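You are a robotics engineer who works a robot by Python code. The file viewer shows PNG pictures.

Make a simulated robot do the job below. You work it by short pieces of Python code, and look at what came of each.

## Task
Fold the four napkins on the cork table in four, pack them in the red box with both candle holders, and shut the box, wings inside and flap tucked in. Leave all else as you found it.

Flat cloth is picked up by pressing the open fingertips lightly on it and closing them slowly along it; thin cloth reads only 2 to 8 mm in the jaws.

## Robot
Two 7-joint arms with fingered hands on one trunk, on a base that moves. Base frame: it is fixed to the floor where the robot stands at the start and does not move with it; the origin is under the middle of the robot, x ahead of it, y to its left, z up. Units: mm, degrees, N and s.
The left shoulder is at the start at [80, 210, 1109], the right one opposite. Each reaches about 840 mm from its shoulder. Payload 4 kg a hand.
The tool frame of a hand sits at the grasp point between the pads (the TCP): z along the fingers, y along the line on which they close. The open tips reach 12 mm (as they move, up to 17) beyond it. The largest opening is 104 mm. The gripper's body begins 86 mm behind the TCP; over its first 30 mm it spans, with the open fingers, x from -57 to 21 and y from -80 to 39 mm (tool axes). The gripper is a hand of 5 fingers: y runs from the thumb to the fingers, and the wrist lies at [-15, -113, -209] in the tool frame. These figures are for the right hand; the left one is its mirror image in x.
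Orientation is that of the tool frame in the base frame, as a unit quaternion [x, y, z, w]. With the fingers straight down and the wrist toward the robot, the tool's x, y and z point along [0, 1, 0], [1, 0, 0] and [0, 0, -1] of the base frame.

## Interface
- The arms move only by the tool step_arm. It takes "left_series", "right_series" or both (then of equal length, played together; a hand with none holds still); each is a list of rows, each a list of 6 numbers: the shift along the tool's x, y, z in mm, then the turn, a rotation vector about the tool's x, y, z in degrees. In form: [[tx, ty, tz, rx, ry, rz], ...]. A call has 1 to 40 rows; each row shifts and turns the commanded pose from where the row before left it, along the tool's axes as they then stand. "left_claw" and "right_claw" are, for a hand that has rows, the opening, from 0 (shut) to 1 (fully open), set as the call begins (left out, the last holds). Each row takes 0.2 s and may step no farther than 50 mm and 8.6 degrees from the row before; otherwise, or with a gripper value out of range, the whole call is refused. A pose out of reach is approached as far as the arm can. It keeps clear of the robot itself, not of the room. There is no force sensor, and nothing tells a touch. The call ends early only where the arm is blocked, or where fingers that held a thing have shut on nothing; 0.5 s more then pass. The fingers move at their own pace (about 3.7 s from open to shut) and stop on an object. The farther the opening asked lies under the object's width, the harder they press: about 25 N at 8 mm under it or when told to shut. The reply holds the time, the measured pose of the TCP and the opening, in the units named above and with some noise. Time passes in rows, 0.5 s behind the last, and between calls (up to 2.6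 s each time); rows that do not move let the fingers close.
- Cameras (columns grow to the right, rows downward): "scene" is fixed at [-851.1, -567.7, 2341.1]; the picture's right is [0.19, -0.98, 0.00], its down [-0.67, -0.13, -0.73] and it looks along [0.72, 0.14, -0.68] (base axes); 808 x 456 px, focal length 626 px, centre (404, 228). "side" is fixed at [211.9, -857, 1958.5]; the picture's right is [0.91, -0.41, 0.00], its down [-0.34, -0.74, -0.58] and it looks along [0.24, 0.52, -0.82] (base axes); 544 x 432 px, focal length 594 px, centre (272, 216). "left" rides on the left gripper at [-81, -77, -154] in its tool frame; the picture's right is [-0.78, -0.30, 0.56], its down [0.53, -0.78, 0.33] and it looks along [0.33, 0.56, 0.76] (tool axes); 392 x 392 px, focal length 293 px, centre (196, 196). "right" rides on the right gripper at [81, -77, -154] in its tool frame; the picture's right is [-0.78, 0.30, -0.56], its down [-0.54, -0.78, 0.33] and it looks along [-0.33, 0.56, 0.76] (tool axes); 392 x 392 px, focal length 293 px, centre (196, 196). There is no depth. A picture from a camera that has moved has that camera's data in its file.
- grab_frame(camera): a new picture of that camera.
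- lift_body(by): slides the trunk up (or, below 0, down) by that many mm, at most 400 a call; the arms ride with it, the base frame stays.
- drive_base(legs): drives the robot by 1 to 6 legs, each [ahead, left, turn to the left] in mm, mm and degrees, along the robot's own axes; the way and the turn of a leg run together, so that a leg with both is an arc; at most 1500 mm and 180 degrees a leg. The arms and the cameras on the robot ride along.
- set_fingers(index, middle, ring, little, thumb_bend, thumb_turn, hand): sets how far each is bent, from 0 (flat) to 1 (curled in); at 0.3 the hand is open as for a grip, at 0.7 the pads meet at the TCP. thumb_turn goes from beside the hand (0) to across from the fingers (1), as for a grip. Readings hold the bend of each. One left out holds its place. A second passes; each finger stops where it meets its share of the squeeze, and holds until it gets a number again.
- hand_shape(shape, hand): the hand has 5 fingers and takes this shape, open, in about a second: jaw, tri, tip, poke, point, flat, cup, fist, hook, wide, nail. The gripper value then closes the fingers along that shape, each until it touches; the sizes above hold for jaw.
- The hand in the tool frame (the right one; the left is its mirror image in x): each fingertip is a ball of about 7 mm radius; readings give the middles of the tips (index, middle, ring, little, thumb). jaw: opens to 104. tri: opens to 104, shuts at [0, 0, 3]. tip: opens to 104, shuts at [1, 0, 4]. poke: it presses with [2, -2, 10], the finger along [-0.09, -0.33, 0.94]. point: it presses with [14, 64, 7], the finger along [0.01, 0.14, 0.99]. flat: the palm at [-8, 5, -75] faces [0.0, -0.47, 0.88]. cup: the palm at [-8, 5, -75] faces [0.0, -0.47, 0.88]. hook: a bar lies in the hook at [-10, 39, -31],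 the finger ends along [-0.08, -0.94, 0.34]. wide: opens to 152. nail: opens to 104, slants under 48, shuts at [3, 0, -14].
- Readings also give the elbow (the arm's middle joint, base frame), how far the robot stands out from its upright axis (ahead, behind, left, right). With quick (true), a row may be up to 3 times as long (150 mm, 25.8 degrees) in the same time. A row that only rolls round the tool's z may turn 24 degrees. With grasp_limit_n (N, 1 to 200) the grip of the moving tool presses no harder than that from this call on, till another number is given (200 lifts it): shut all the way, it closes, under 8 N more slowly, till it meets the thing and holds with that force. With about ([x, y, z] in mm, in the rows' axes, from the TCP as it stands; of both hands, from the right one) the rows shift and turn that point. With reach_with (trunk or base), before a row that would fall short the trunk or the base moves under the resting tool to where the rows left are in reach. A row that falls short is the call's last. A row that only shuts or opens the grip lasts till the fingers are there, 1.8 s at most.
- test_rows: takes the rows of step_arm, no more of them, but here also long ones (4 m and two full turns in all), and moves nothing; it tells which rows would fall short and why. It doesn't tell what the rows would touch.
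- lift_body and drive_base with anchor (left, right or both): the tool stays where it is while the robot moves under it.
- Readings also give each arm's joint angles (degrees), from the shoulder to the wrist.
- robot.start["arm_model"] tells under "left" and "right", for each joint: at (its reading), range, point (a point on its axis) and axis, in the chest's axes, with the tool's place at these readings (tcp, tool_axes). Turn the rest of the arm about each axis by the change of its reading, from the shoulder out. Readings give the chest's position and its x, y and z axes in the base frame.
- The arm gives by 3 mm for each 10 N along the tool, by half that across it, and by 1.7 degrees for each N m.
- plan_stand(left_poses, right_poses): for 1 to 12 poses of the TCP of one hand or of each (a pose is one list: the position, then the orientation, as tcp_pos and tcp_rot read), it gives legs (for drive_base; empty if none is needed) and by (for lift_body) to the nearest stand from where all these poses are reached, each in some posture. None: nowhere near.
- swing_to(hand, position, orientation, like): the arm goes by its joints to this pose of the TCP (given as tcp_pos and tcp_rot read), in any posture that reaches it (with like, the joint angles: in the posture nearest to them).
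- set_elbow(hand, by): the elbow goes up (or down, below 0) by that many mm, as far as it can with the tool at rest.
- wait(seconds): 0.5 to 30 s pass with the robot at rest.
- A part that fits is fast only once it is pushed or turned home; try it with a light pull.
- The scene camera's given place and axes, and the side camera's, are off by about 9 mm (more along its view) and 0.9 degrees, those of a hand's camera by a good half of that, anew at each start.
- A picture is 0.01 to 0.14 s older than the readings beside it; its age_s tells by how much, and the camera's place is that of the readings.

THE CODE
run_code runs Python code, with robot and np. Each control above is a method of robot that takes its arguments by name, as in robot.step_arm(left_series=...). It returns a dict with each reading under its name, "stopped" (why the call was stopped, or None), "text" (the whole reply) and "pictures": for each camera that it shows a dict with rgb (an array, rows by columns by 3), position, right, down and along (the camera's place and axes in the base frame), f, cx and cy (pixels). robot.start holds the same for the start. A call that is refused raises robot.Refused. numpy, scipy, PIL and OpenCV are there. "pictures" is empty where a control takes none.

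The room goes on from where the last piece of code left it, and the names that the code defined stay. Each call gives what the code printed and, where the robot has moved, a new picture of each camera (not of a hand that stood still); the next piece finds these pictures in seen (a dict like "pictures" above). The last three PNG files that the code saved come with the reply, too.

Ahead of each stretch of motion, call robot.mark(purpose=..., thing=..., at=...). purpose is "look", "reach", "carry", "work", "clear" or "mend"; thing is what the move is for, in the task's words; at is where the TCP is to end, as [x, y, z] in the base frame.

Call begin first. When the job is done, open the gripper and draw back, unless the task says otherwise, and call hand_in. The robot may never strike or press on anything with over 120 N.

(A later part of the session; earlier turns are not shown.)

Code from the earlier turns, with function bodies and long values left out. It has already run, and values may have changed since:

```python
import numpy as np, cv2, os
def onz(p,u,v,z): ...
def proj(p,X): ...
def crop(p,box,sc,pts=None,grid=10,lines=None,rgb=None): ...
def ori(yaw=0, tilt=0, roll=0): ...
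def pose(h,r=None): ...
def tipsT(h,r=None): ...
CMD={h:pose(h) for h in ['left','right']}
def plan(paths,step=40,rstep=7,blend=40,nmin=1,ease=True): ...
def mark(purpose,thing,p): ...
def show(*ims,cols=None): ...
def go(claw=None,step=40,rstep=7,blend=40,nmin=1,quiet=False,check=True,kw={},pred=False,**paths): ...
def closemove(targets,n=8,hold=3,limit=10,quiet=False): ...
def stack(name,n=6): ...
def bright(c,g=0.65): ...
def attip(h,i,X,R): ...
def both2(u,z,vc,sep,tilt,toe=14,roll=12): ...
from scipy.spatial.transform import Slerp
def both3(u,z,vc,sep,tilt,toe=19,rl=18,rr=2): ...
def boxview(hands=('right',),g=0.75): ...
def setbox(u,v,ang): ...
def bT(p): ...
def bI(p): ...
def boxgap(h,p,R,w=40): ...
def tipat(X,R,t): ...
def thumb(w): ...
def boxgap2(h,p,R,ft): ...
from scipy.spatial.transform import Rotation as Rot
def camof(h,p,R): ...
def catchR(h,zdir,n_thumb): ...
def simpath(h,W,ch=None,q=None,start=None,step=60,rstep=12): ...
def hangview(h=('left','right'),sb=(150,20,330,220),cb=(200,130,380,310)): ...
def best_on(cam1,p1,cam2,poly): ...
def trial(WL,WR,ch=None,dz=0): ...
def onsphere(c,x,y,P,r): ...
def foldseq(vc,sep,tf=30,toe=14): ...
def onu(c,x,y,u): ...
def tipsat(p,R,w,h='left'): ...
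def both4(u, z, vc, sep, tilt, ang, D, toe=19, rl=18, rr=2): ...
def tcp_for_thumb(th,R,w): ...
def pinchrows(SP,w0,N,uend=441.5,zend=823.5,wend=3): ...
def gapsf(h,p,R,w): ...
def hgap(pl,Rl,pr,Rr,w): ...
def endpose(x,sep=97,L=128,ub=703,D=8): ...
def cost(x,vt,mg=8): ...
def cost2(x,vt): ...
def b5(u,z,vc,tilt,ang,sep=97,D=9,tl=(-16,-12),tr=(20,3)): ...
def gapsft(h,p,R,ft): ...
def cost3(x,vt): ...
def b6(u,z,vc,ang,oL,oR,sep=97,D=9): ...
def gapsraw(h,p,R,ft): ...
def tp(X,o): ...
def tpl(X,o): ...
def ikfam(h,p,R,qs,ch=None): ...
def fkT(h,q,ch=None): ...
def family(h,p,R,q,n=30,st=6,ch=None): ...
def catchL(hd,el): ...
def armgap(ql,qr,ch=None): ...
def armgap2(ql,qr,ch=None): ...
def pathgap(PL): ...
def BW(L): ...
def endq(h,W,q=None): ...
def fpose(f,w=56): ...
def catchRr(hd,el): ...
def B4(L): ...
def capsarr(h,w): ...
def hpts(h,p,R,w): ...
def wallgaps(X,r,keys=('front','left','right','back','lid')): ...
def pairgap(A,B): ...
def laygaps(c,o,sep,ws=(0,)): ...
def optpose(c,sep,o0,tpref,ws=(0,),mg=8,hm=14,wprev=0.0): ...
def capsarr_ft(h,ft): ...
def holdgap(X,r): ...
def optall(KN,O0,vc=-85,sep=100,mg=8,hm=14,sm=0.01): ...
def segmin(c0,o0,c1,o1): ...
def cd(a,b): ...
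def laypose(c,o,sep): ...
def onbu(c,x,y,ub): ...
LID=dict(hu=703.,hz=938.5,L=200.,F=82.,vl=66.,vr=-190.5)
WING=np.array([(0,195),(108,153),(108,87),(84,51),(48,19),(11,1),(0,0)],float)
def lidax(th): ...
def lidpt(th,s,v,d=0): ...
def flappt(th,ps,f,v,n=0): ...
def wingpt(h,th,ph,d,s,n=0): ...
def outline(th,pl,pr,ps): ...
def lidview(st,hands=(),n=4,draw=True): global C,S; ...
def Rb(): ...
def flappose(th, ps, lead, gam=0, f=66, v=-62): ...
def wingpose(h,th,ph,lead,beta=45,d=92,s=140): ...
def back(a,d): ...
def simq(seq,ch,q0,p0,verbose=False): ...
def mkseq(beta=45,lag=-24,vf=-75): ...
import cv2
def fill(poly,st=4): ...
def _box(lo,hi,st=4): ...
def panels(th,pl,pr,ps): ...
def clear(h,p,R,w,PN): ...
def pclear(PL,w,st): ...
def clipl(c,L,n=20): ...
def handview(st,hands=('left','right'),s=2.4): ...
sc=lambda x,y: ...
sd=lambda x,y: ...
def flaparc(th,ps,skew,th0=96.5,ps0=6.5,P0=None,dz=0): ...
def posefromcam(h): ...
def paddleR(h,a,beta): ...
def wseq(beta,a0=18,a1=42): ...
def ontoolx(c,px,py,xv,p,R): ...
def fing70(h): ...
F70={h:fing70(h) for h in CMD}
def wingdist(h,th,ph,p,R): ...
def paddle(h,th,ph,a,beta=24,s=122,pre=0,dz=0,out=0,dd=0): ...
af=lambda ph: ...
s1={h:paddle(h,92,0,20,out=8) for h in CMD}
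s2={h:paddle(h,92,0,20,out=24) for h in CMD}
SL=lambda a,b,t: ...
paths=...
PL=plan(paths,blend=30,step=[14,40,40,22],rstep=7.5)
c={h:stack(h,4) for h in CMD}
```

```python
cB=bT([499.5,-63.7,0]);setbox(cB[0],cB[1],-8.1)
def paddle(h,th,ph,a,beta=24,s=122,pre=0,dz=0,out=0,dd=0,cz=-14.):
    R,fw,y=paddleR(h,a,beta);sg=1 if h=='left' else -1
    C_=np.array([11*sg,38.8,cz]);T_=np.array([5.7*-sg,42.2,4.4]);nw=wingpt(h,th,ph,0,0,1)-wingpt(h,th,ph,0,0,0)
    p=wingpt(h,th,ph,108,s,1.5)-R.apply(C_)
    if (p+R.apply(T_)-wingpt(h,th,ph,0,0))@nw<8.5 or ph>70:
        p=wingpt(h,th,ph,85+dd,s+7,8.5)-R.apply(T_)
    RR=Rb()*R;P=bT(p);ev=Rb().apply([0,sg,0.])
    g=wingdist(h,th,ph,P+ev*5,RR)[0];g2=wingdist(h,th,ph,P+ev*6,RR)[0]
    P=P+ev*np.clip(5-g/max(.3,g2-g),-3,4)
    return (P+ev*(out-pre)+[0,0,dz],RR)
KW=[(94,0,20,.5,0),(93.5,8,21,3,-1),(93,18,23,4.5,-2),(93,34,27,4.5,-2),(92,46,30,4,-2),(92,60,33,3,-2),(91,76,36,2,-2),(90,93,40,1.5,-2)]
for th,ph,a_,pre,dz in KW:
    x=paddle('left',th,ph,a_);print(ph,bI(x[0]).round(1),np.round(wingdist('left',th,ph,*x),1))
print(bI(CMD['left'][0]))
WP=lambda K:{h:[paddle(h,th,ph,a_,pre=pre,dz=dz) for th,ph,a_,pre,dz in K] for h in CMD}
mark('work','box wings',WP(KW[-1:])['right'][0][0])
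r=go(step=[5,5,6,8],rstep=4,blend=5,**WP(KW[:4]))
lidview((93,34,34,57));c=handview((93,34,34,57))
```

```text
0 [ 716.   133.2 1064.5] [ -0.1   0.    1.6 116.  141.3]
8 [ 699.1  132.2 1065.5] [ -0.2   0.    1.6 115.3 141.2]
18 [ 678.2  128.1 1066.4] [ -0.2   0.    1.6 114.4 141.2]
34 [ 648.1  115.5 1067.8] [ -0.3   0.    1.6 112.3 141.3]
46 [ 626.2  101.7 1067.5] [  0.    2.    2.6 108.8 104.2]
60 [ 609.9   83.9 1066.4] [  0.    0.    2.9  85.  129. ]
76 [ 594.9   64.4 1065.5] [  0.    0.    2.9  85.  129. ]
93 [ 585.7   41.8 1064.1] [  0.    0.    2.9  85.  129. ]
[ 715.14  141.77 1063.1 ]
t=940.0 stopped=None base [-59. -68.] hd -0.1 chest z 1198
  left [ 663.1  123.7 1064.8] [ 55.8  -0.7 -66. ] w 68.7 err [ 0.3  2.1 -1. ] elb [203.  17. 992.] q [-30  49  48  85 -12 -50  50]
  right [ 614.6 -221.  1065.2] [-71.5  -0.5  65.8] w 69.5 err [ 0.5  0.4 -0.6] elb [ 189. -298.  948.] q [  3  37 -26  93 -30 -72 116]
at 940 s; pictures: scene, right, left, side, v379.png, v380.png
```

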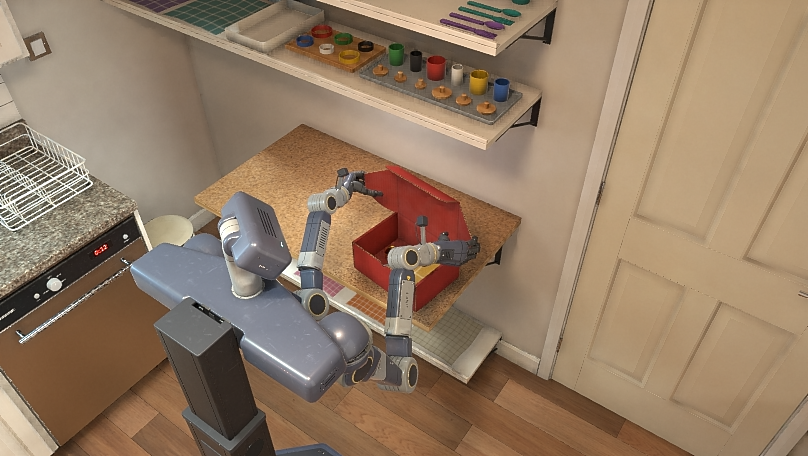

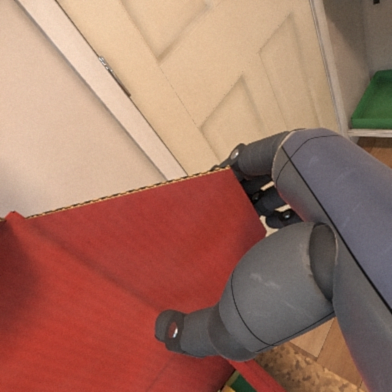

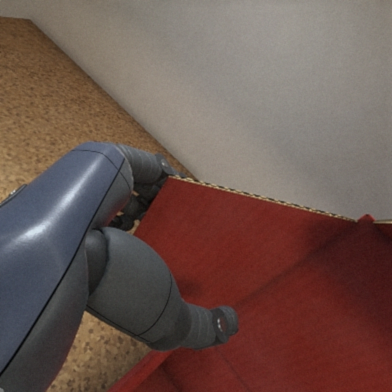

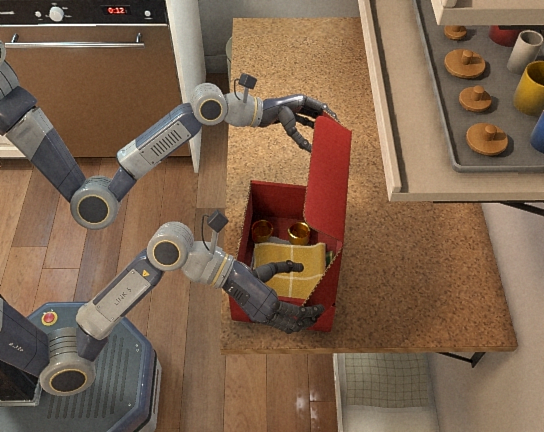

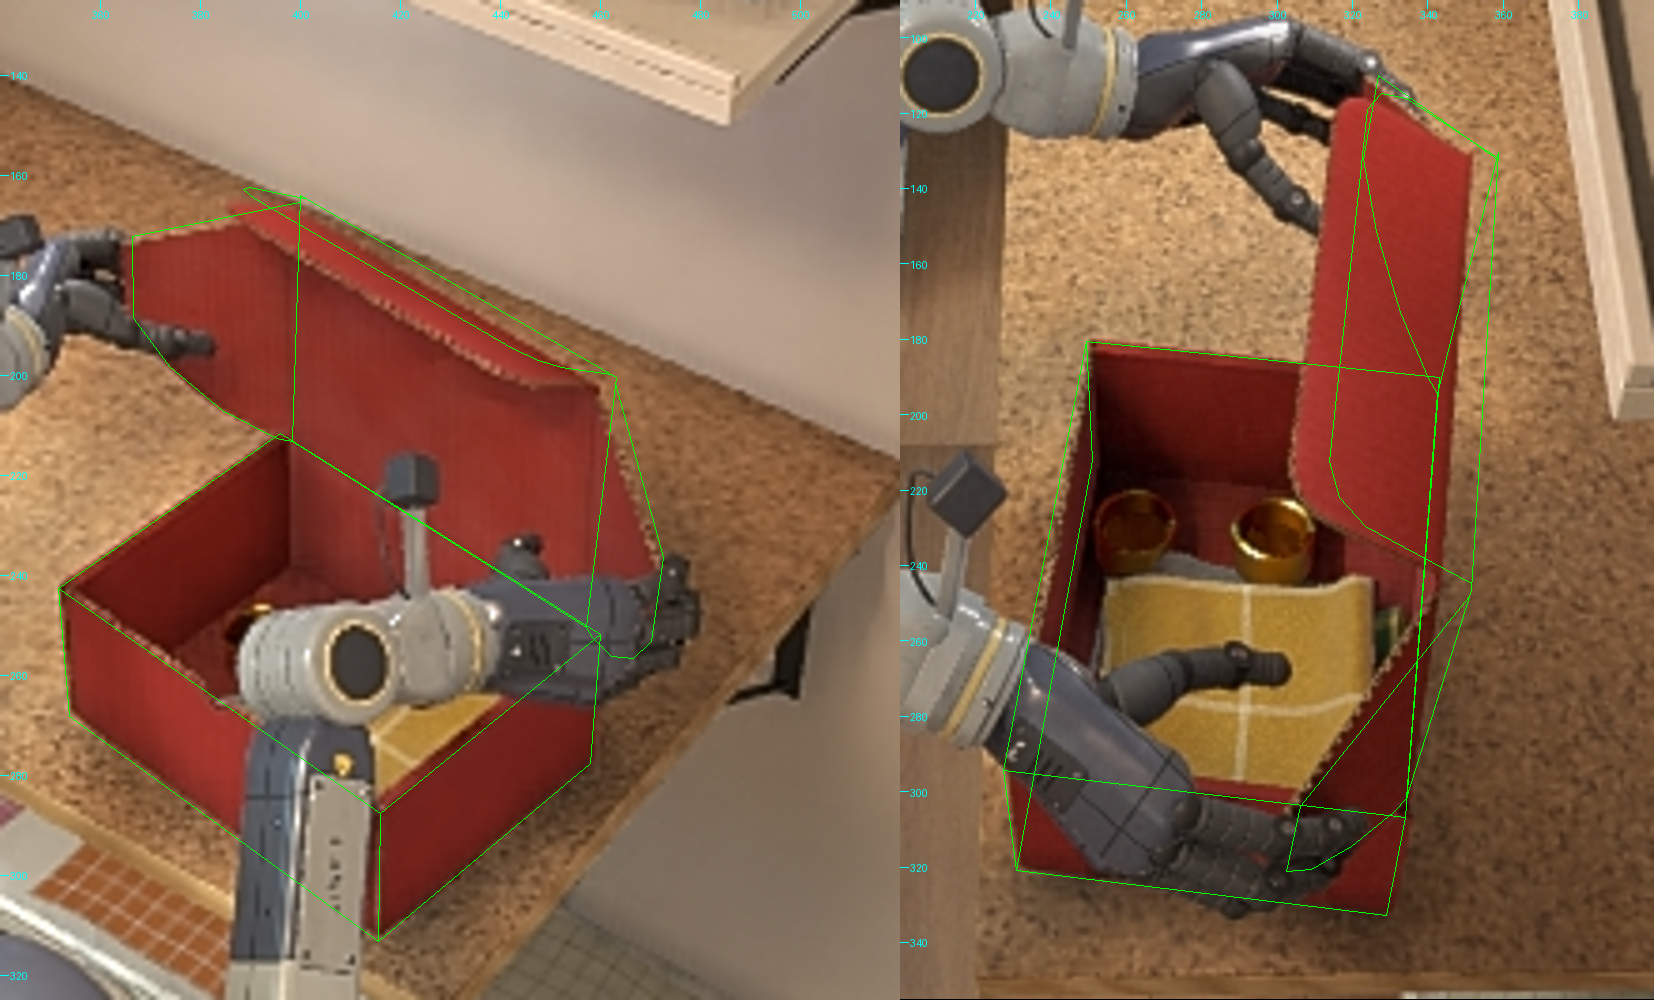

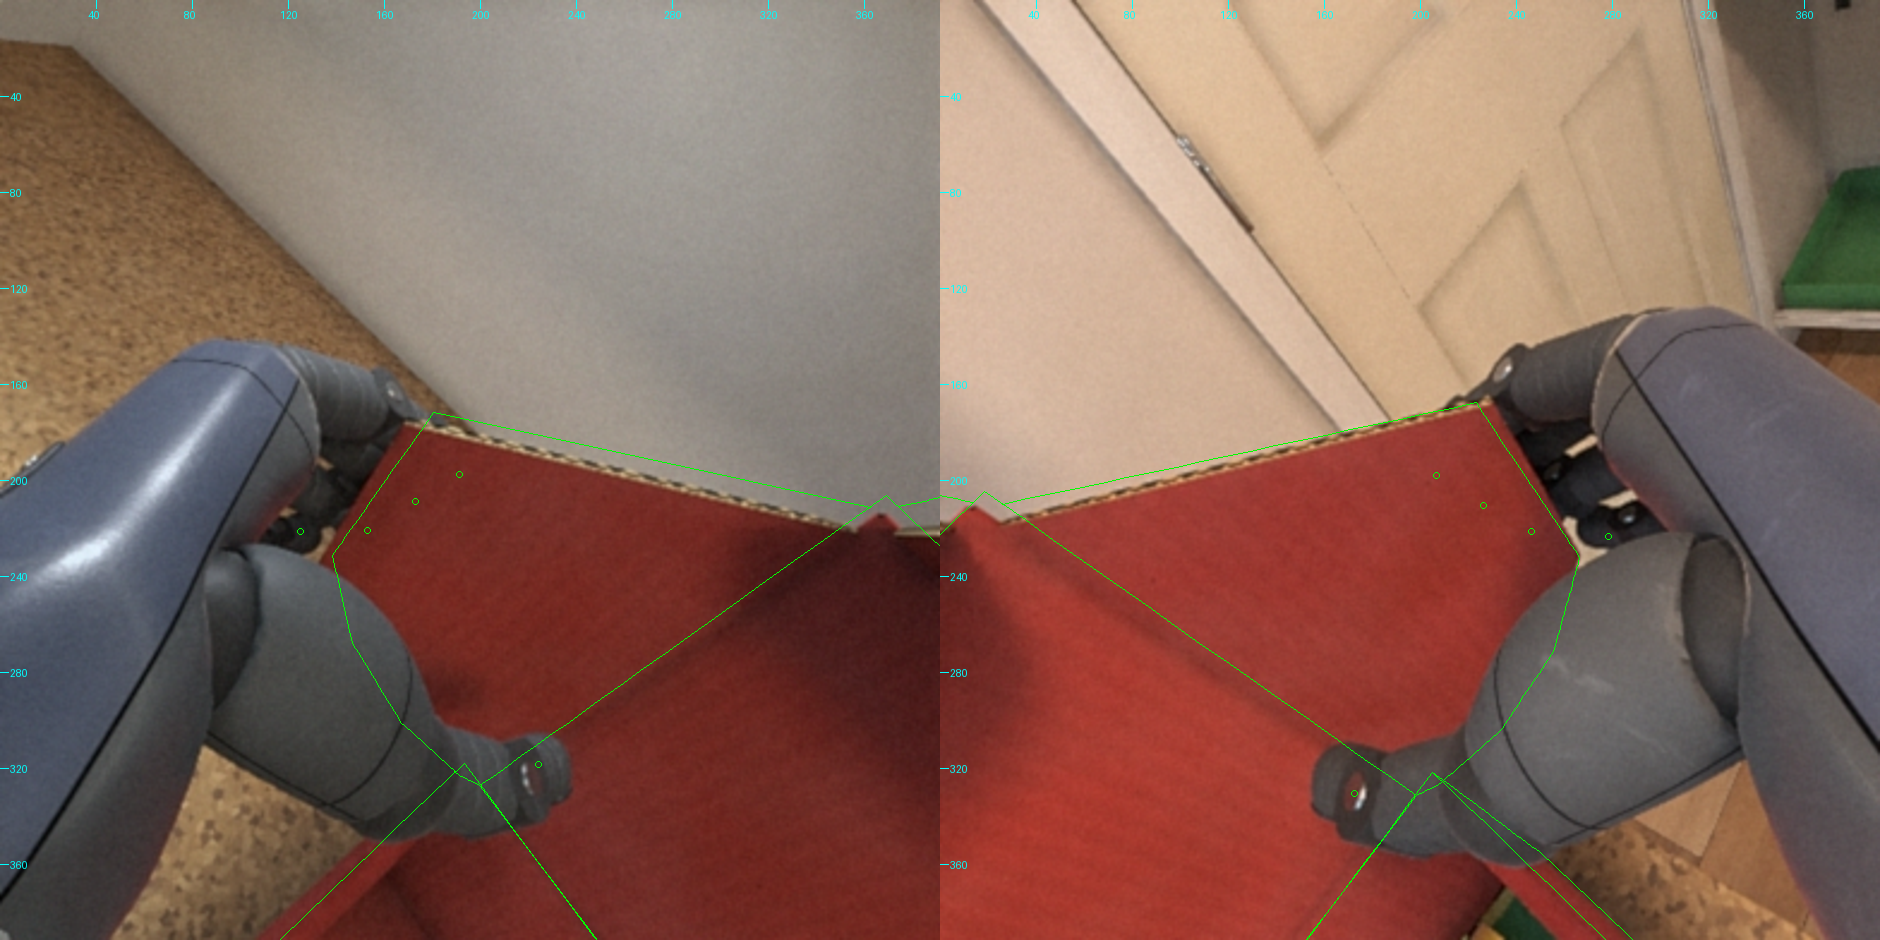

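```python
KW2=[(90.5,46,30,2.5,-1),(90.5,60,33,2,-1),(90.5,76,36,1.5,-1),(90,93,40,1,-1)]
WP=lambda K,dd=-3:{h:[paddle(h,th,ph,a_,pre=pre,dz=dz,cz=-18,dd=dd) for th,ph,a_,pre,dz in K] for h in CMD}
print(bI(CMD['left'][0]),[bI(p[0]).round(1) for p in WP(KW2)['left']])
r=go(step=9,rstep=4,blend=6,**WP(KW2))
lidview((89,92,92,58));c=handview((89,92,92,58))
```

```text
[ 648.08  110.97 1065.78] [array([ 626.1,   97.2, 1062.9]), array([ 609.1,   80.6, 1063.7]), array([ 596.7,   62.2, 1063.8]), array([ 588.7,   40.9, 1063.1])]
t=943.1 stopped=None base [-59. -68.] hd -0.1 chest z 1198
  left [ 594.8   61.9 1062.1] [ 42.   -0.1 -65.8] w 68.5 err [ 0.6  1.2 -1. ] elb [159.  20. 959.] q [-36  40  48  99   2 -61  43]
  right [ 565.2 -142.6 1062.9] [-58.1  -0.   65.9] w 70.3 err [ 0.1  1.  -0.2] elb [ 163. -290.  932.] q [  0  31 -29 102 -26 -72 110]
at 943 s; pictures: scene, right, left, side, v381.png, v382.png
```

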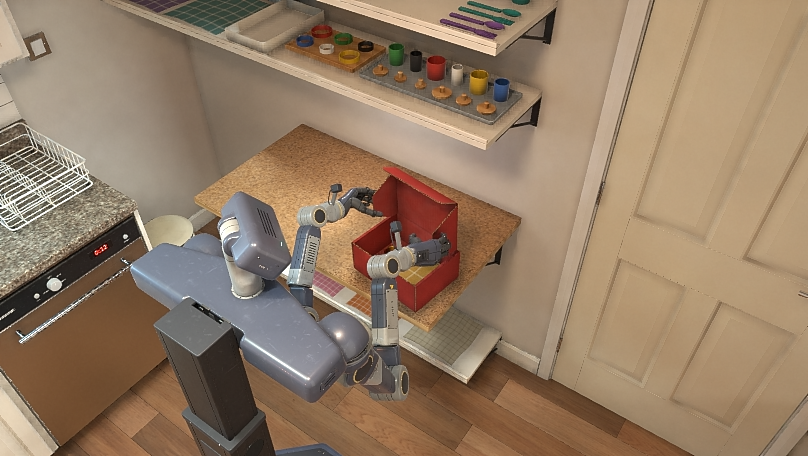

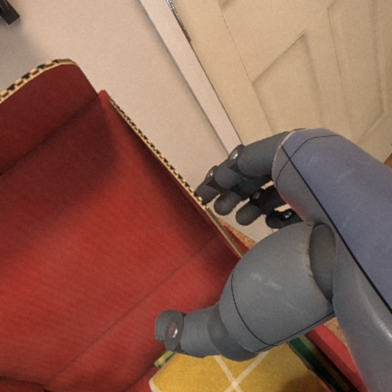

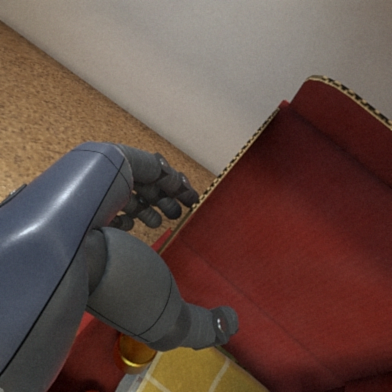

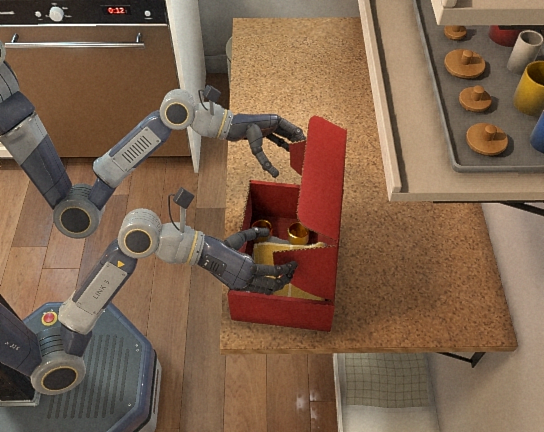

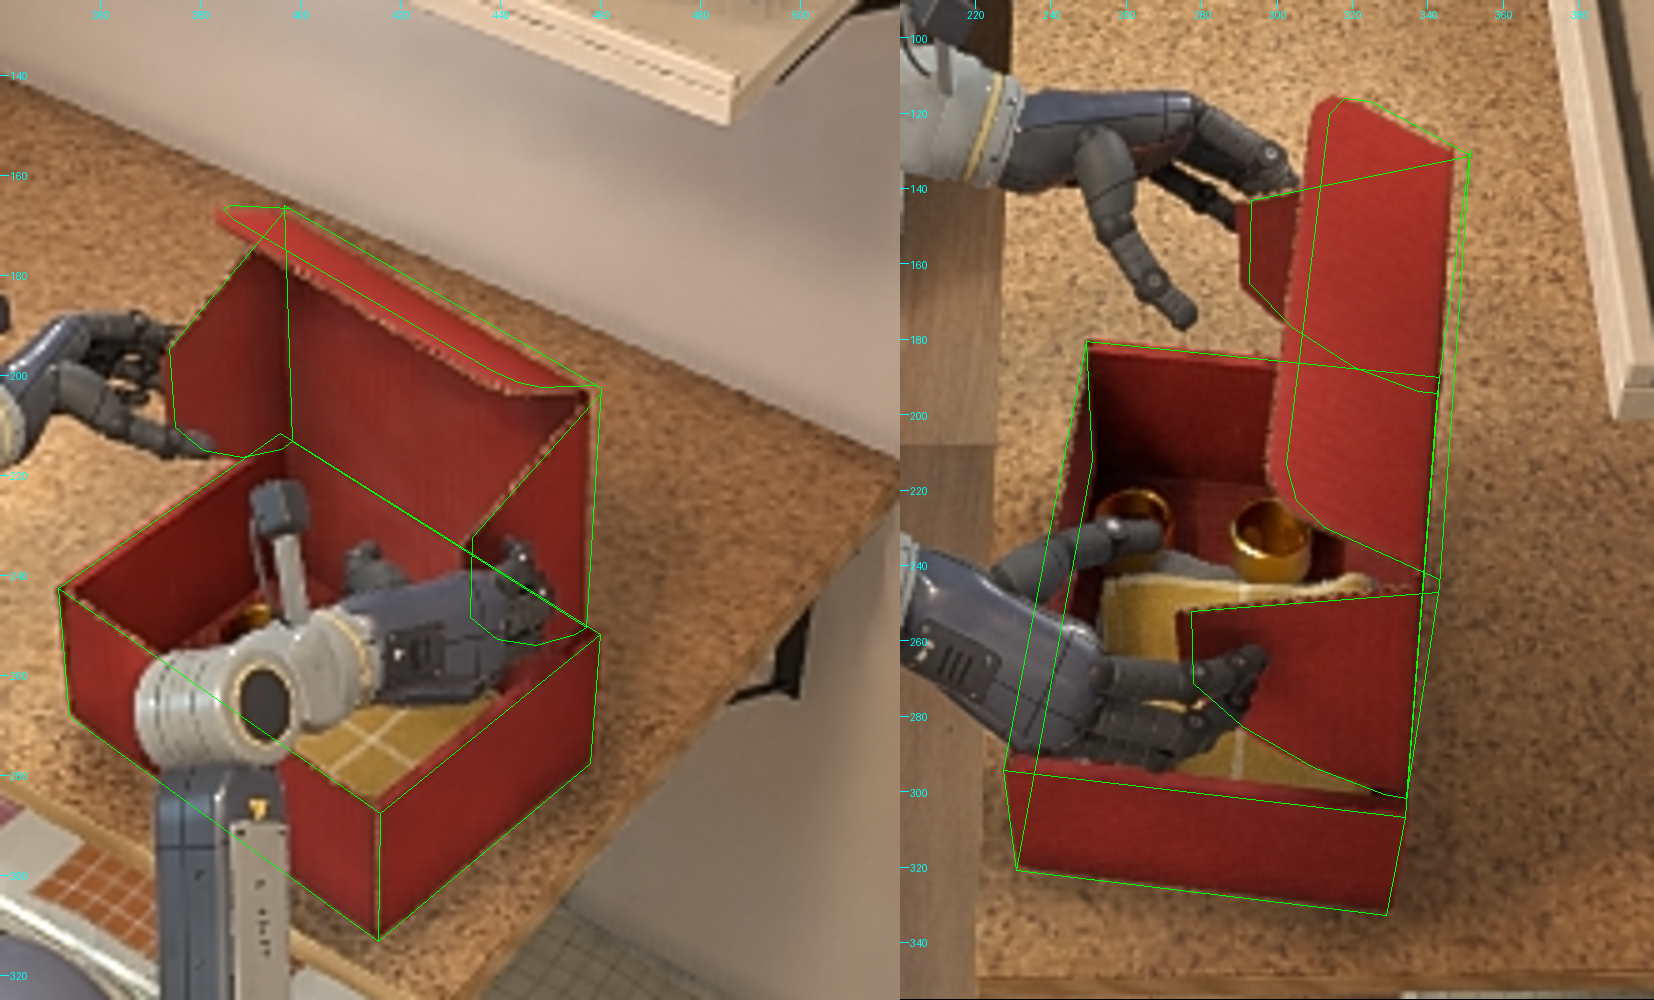

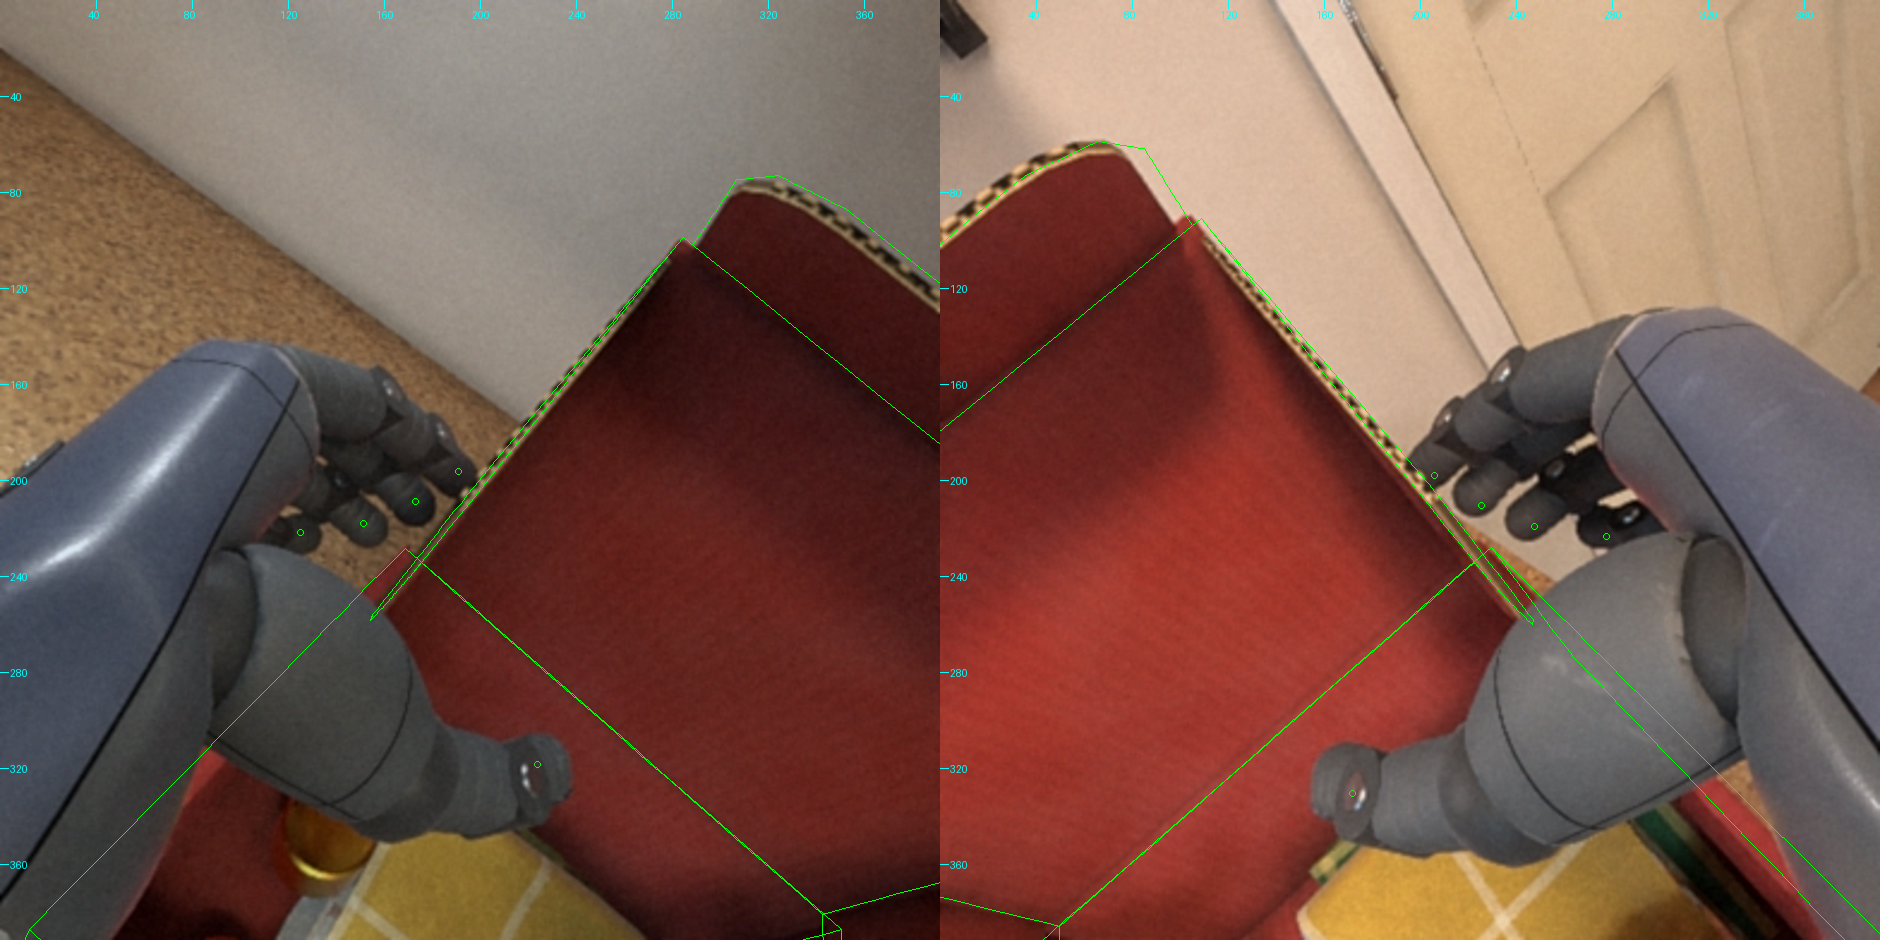

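```python
PB=dict(CMD)
def lowered(h,ang,sq=0,dz=0):
    p,R=PB[h];sg=1 if h=='left' else -1;T_=np.array([5.7*-sg,42.2,4.4]);X=bI(p+R.apply(T_));o=np.array([LID['hu'],X[1],LID['hz']])
    X2=o+Rot.from_rotvec([0,-np.radians(ang),0]).apply(X-o)+[0,-sg*sq,dz]
    return (bT(X2)-R.apply(T_),R)
for ang in (0,10,20,28):
    x={h:lowered(h,ang) for h in CMD};PN=panels(86.5-ang,93,93,58)
    print(ang,[(bI(x[h][0]).round(0),{k:round(v) for k,v in clear(h,*x[h],70,PN).items() if k in('lid','flap','box','table')},np.round(wingdist(h,86.5-ang,93,*x[h]),0)) for h in CMD])
paths={h:[lowered(h,a_,sq,dz) for a_,sq,dz in [(7,.5,-1),(14,1,-2),(21,1,-2),(28,1,-2)]] for h in CMD}
mark('work','box lid',paths['right'][-1][0])
r=go(step=8,blend=6,pred=True,**paths)
lidview((59,93,93,58));c=handview((59,93,93,58))
```

```text
0 [(array([ 589.,   41., 1063.]), {'lid': 65, 'flap': 86, 'box': 85, 'table': 202}, array([ -1.,   0.,   3.,  74., 133.])), (array([ 589., -165., 1063.]), {'lid': 65, 'flap': 86, 'box': 85, 'table': 202}, array([ -1.,   0.,   3.,  74., 133.]))]
10 [(array([ 568.,   41., 1047.]), {'lid': 65, 'flap': 79, 'box': 69, 'table': 186}, array([ -1.,   0.,   3.,  74., 133.])), (array([ 568., -165., 1047.]), {'lid': 65, 'flap': 79, 'box': 69, 'table': 186}, array([ -1.,   0.,   3.,  74., 133.]))]
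20 [(array([ 550.,   41., 1027.]), {'lid': 65, 'flap': 69, 'box': 50, 'table': 166}, array([ -1.,   0.,   3.,  74., 133.])), (array([ 550., -165., 1027.]), {'lid': 65, 'flap': 69, 'box': 50, 'table': 166}, array([ -1.,   0.,   3.,  74., 133.]))]
28 [(array([ 538.,   41., 1009.]), {'lid': 65, 'flap': 61, 'box': 33, 'table': 149}, array([ -1.,   0.,   3.,  74., 133.])), (array([ 538., -165., 1009.]), {'lid': 65, 'flap': 61, 'box': 33, 'table': 149}, array([ -1.,   0.,   3.,  74., 133.]))]
 pred left q [-44  23  53 106   9 -54  47] elb [ 89.  54. 917.] counter gap 754 table/box gap 221 margins [ 63  85  94  41 155  55 125] max j6 -54 min j2 23
 pred right q [  1  16 -32 108 -35 -65 115] elb [  91. -290.  905.] counter gap 1098 table/box gap 218 margins [106  82 115  39 129  44  57] max j6 -65 min j2 16
t=945.8 stopped=None base [-59. -68.] hd -0.1 chest z 1198
  left [ 544.    68.1 1006.9] [ 42.2  -0.3 -65.9] w 69.3 err [-0.   1.3 -0.5] elb [ 87.  55. 917.] q [-43  23  53 107  10 -55  47]
  right [ 515.7 -134.1 1007.9] [-57.8   0.1  66. ] w 69.5 err [0.5 1.4 0.5] elb [  90. -290.  905.] q [  0  17 -32 108 -36 -66 115]
at 946 s; pictures: scene, right, left, side, v383.png, v384.png
```

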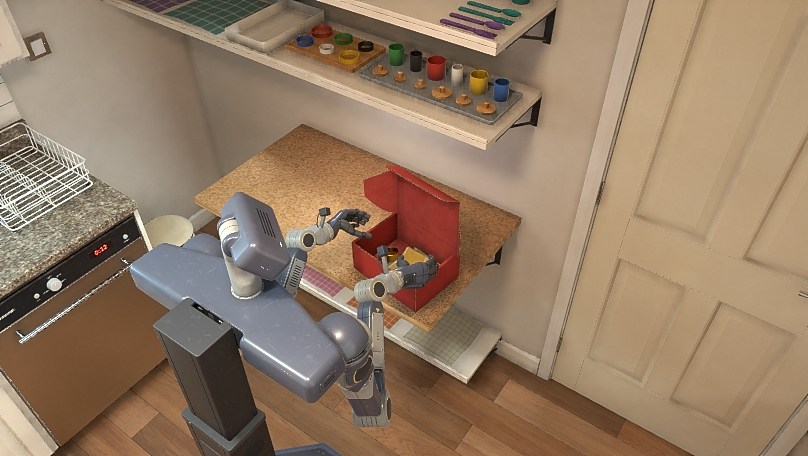

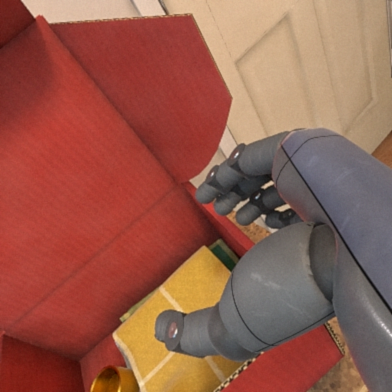

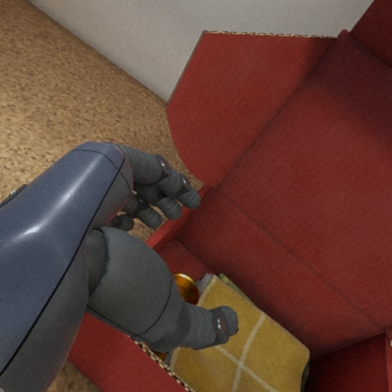

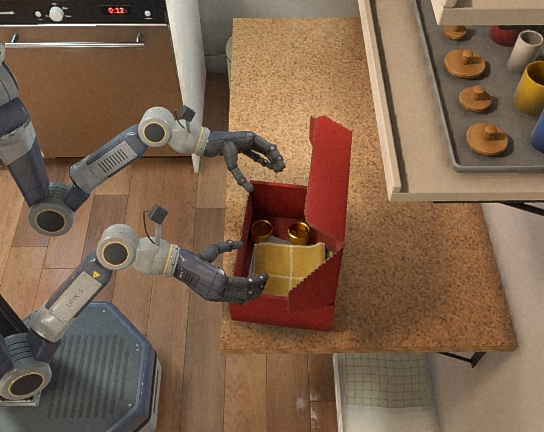

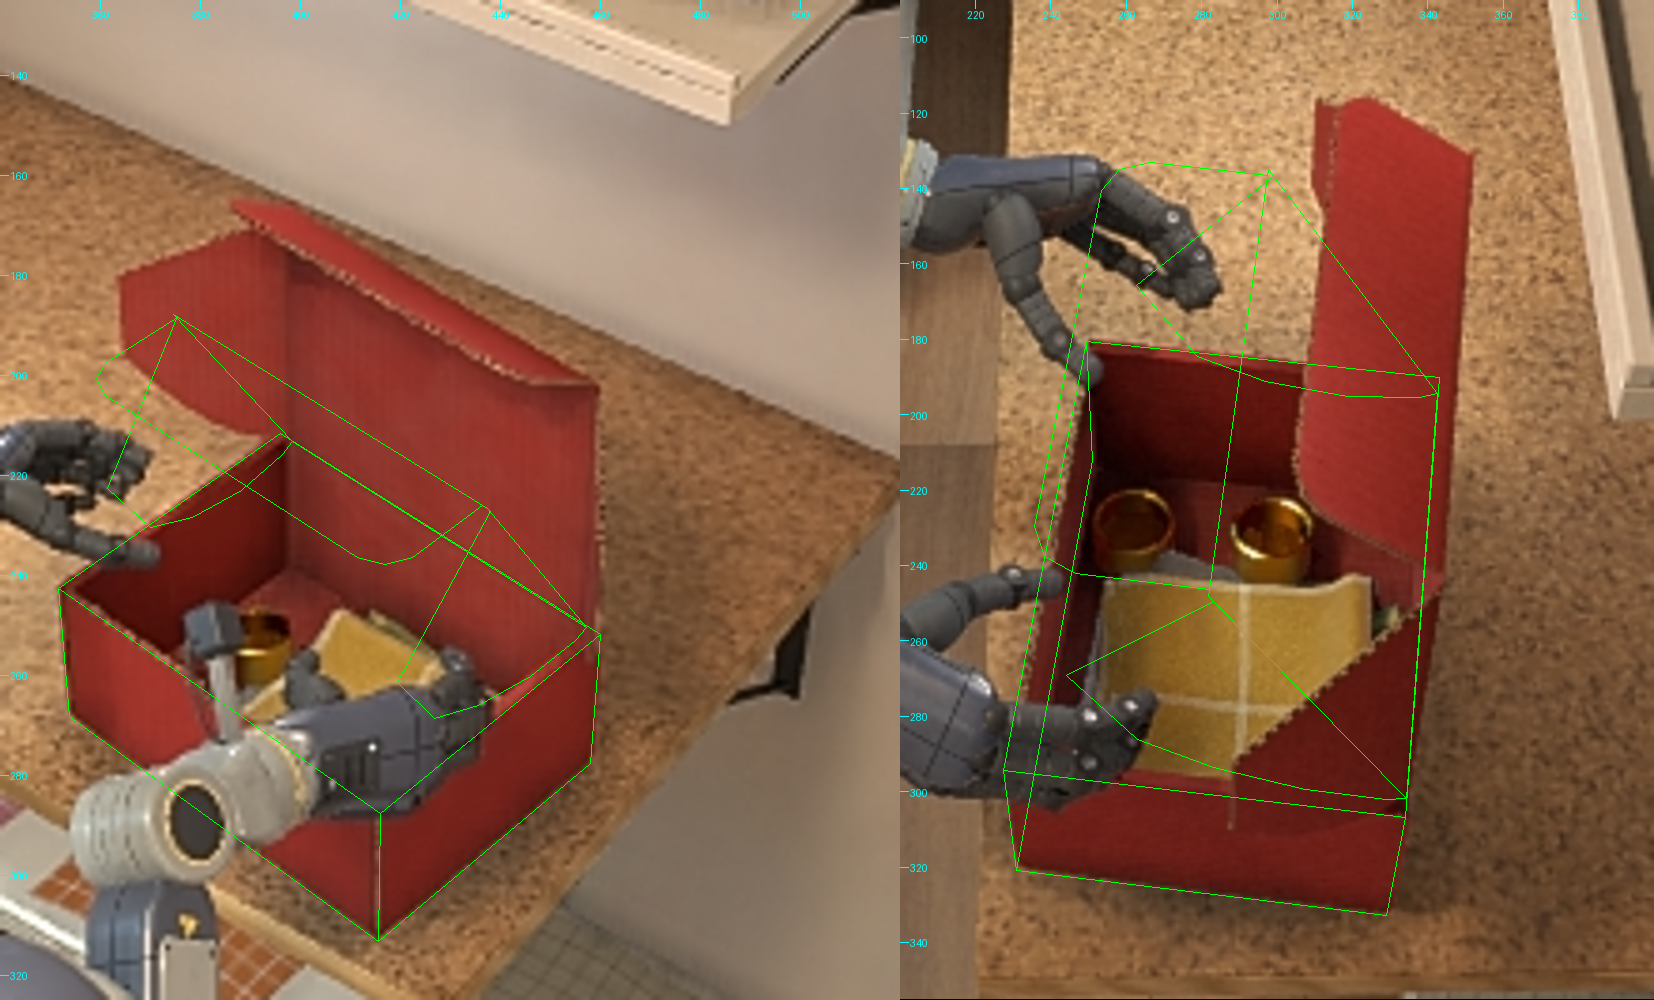

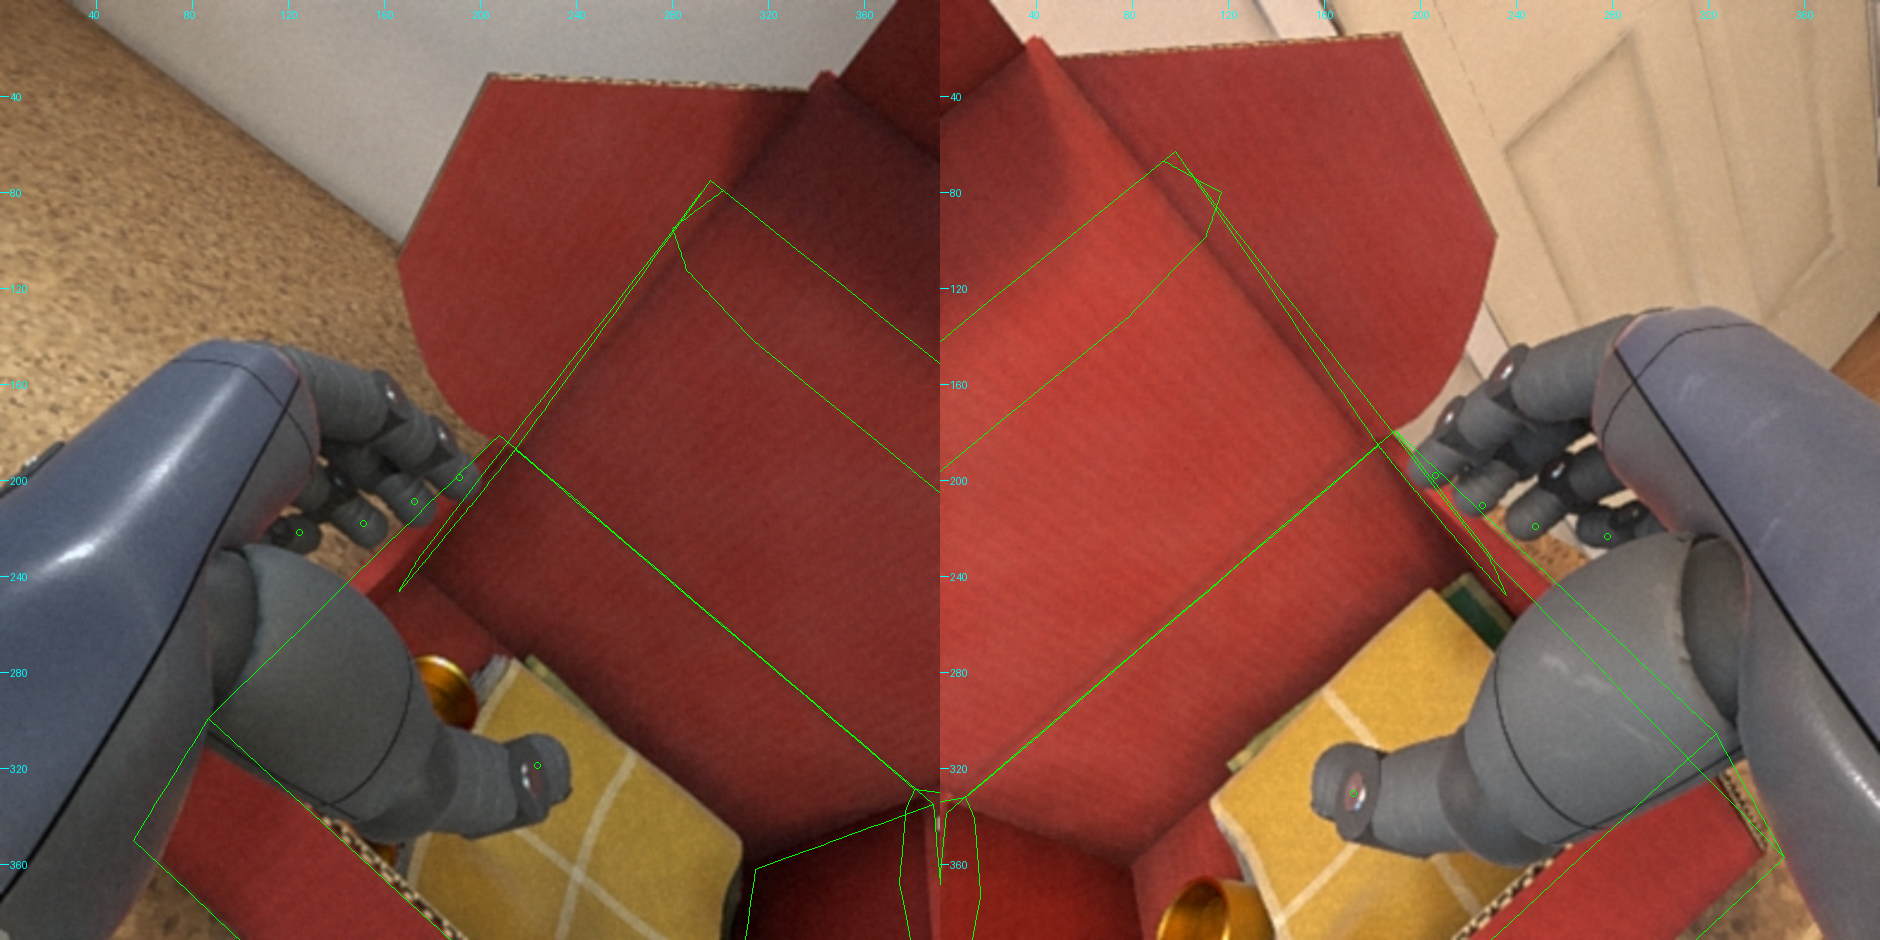

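```python
from scipy.optimize import least_squares
c={h:stack(h,3) for h in CMD}
obs=[('left',(489/2.4,74/2.4),(108,153)),('left',(398/2.4,265/2.4),(108,87)),('right',((1400-940)/2.4,33/2.4),(108,153)),('right',((1497-940)/2.4,236/2.4),(108,87))]
def res(x):
    o=[]
    for h,px,w in obs: o+=list(proj(c[h],bT(wingpt(h,x[0],x[1] if h=='left' else x[2],*w)))-px)
    o+=list(proj(c['left'],bT(lidpt(x[0],200,66)))-[826/2.4,71/2.4]);o+=list(proj(c['right'],bT(lidpt(x[0],200,-190.5)))-[(1036-940)/2.4,36/2.4])
    return o
f=least_squares(res,[89,50,50]);print(f.x,np.round(f.fun,1))
st=(f.x[0],f.x[1],f.x[2],57);lidview(st);c=handview(st)
```

```text
[90.72 49.57 48.6 ] [ 3.7  0.4  1.9 -3.4  2.4  2.3  2.8  0.3 -0.9 -0.5  8.   2.5]
at 946 s; pictures: v385.png, v386.png
```

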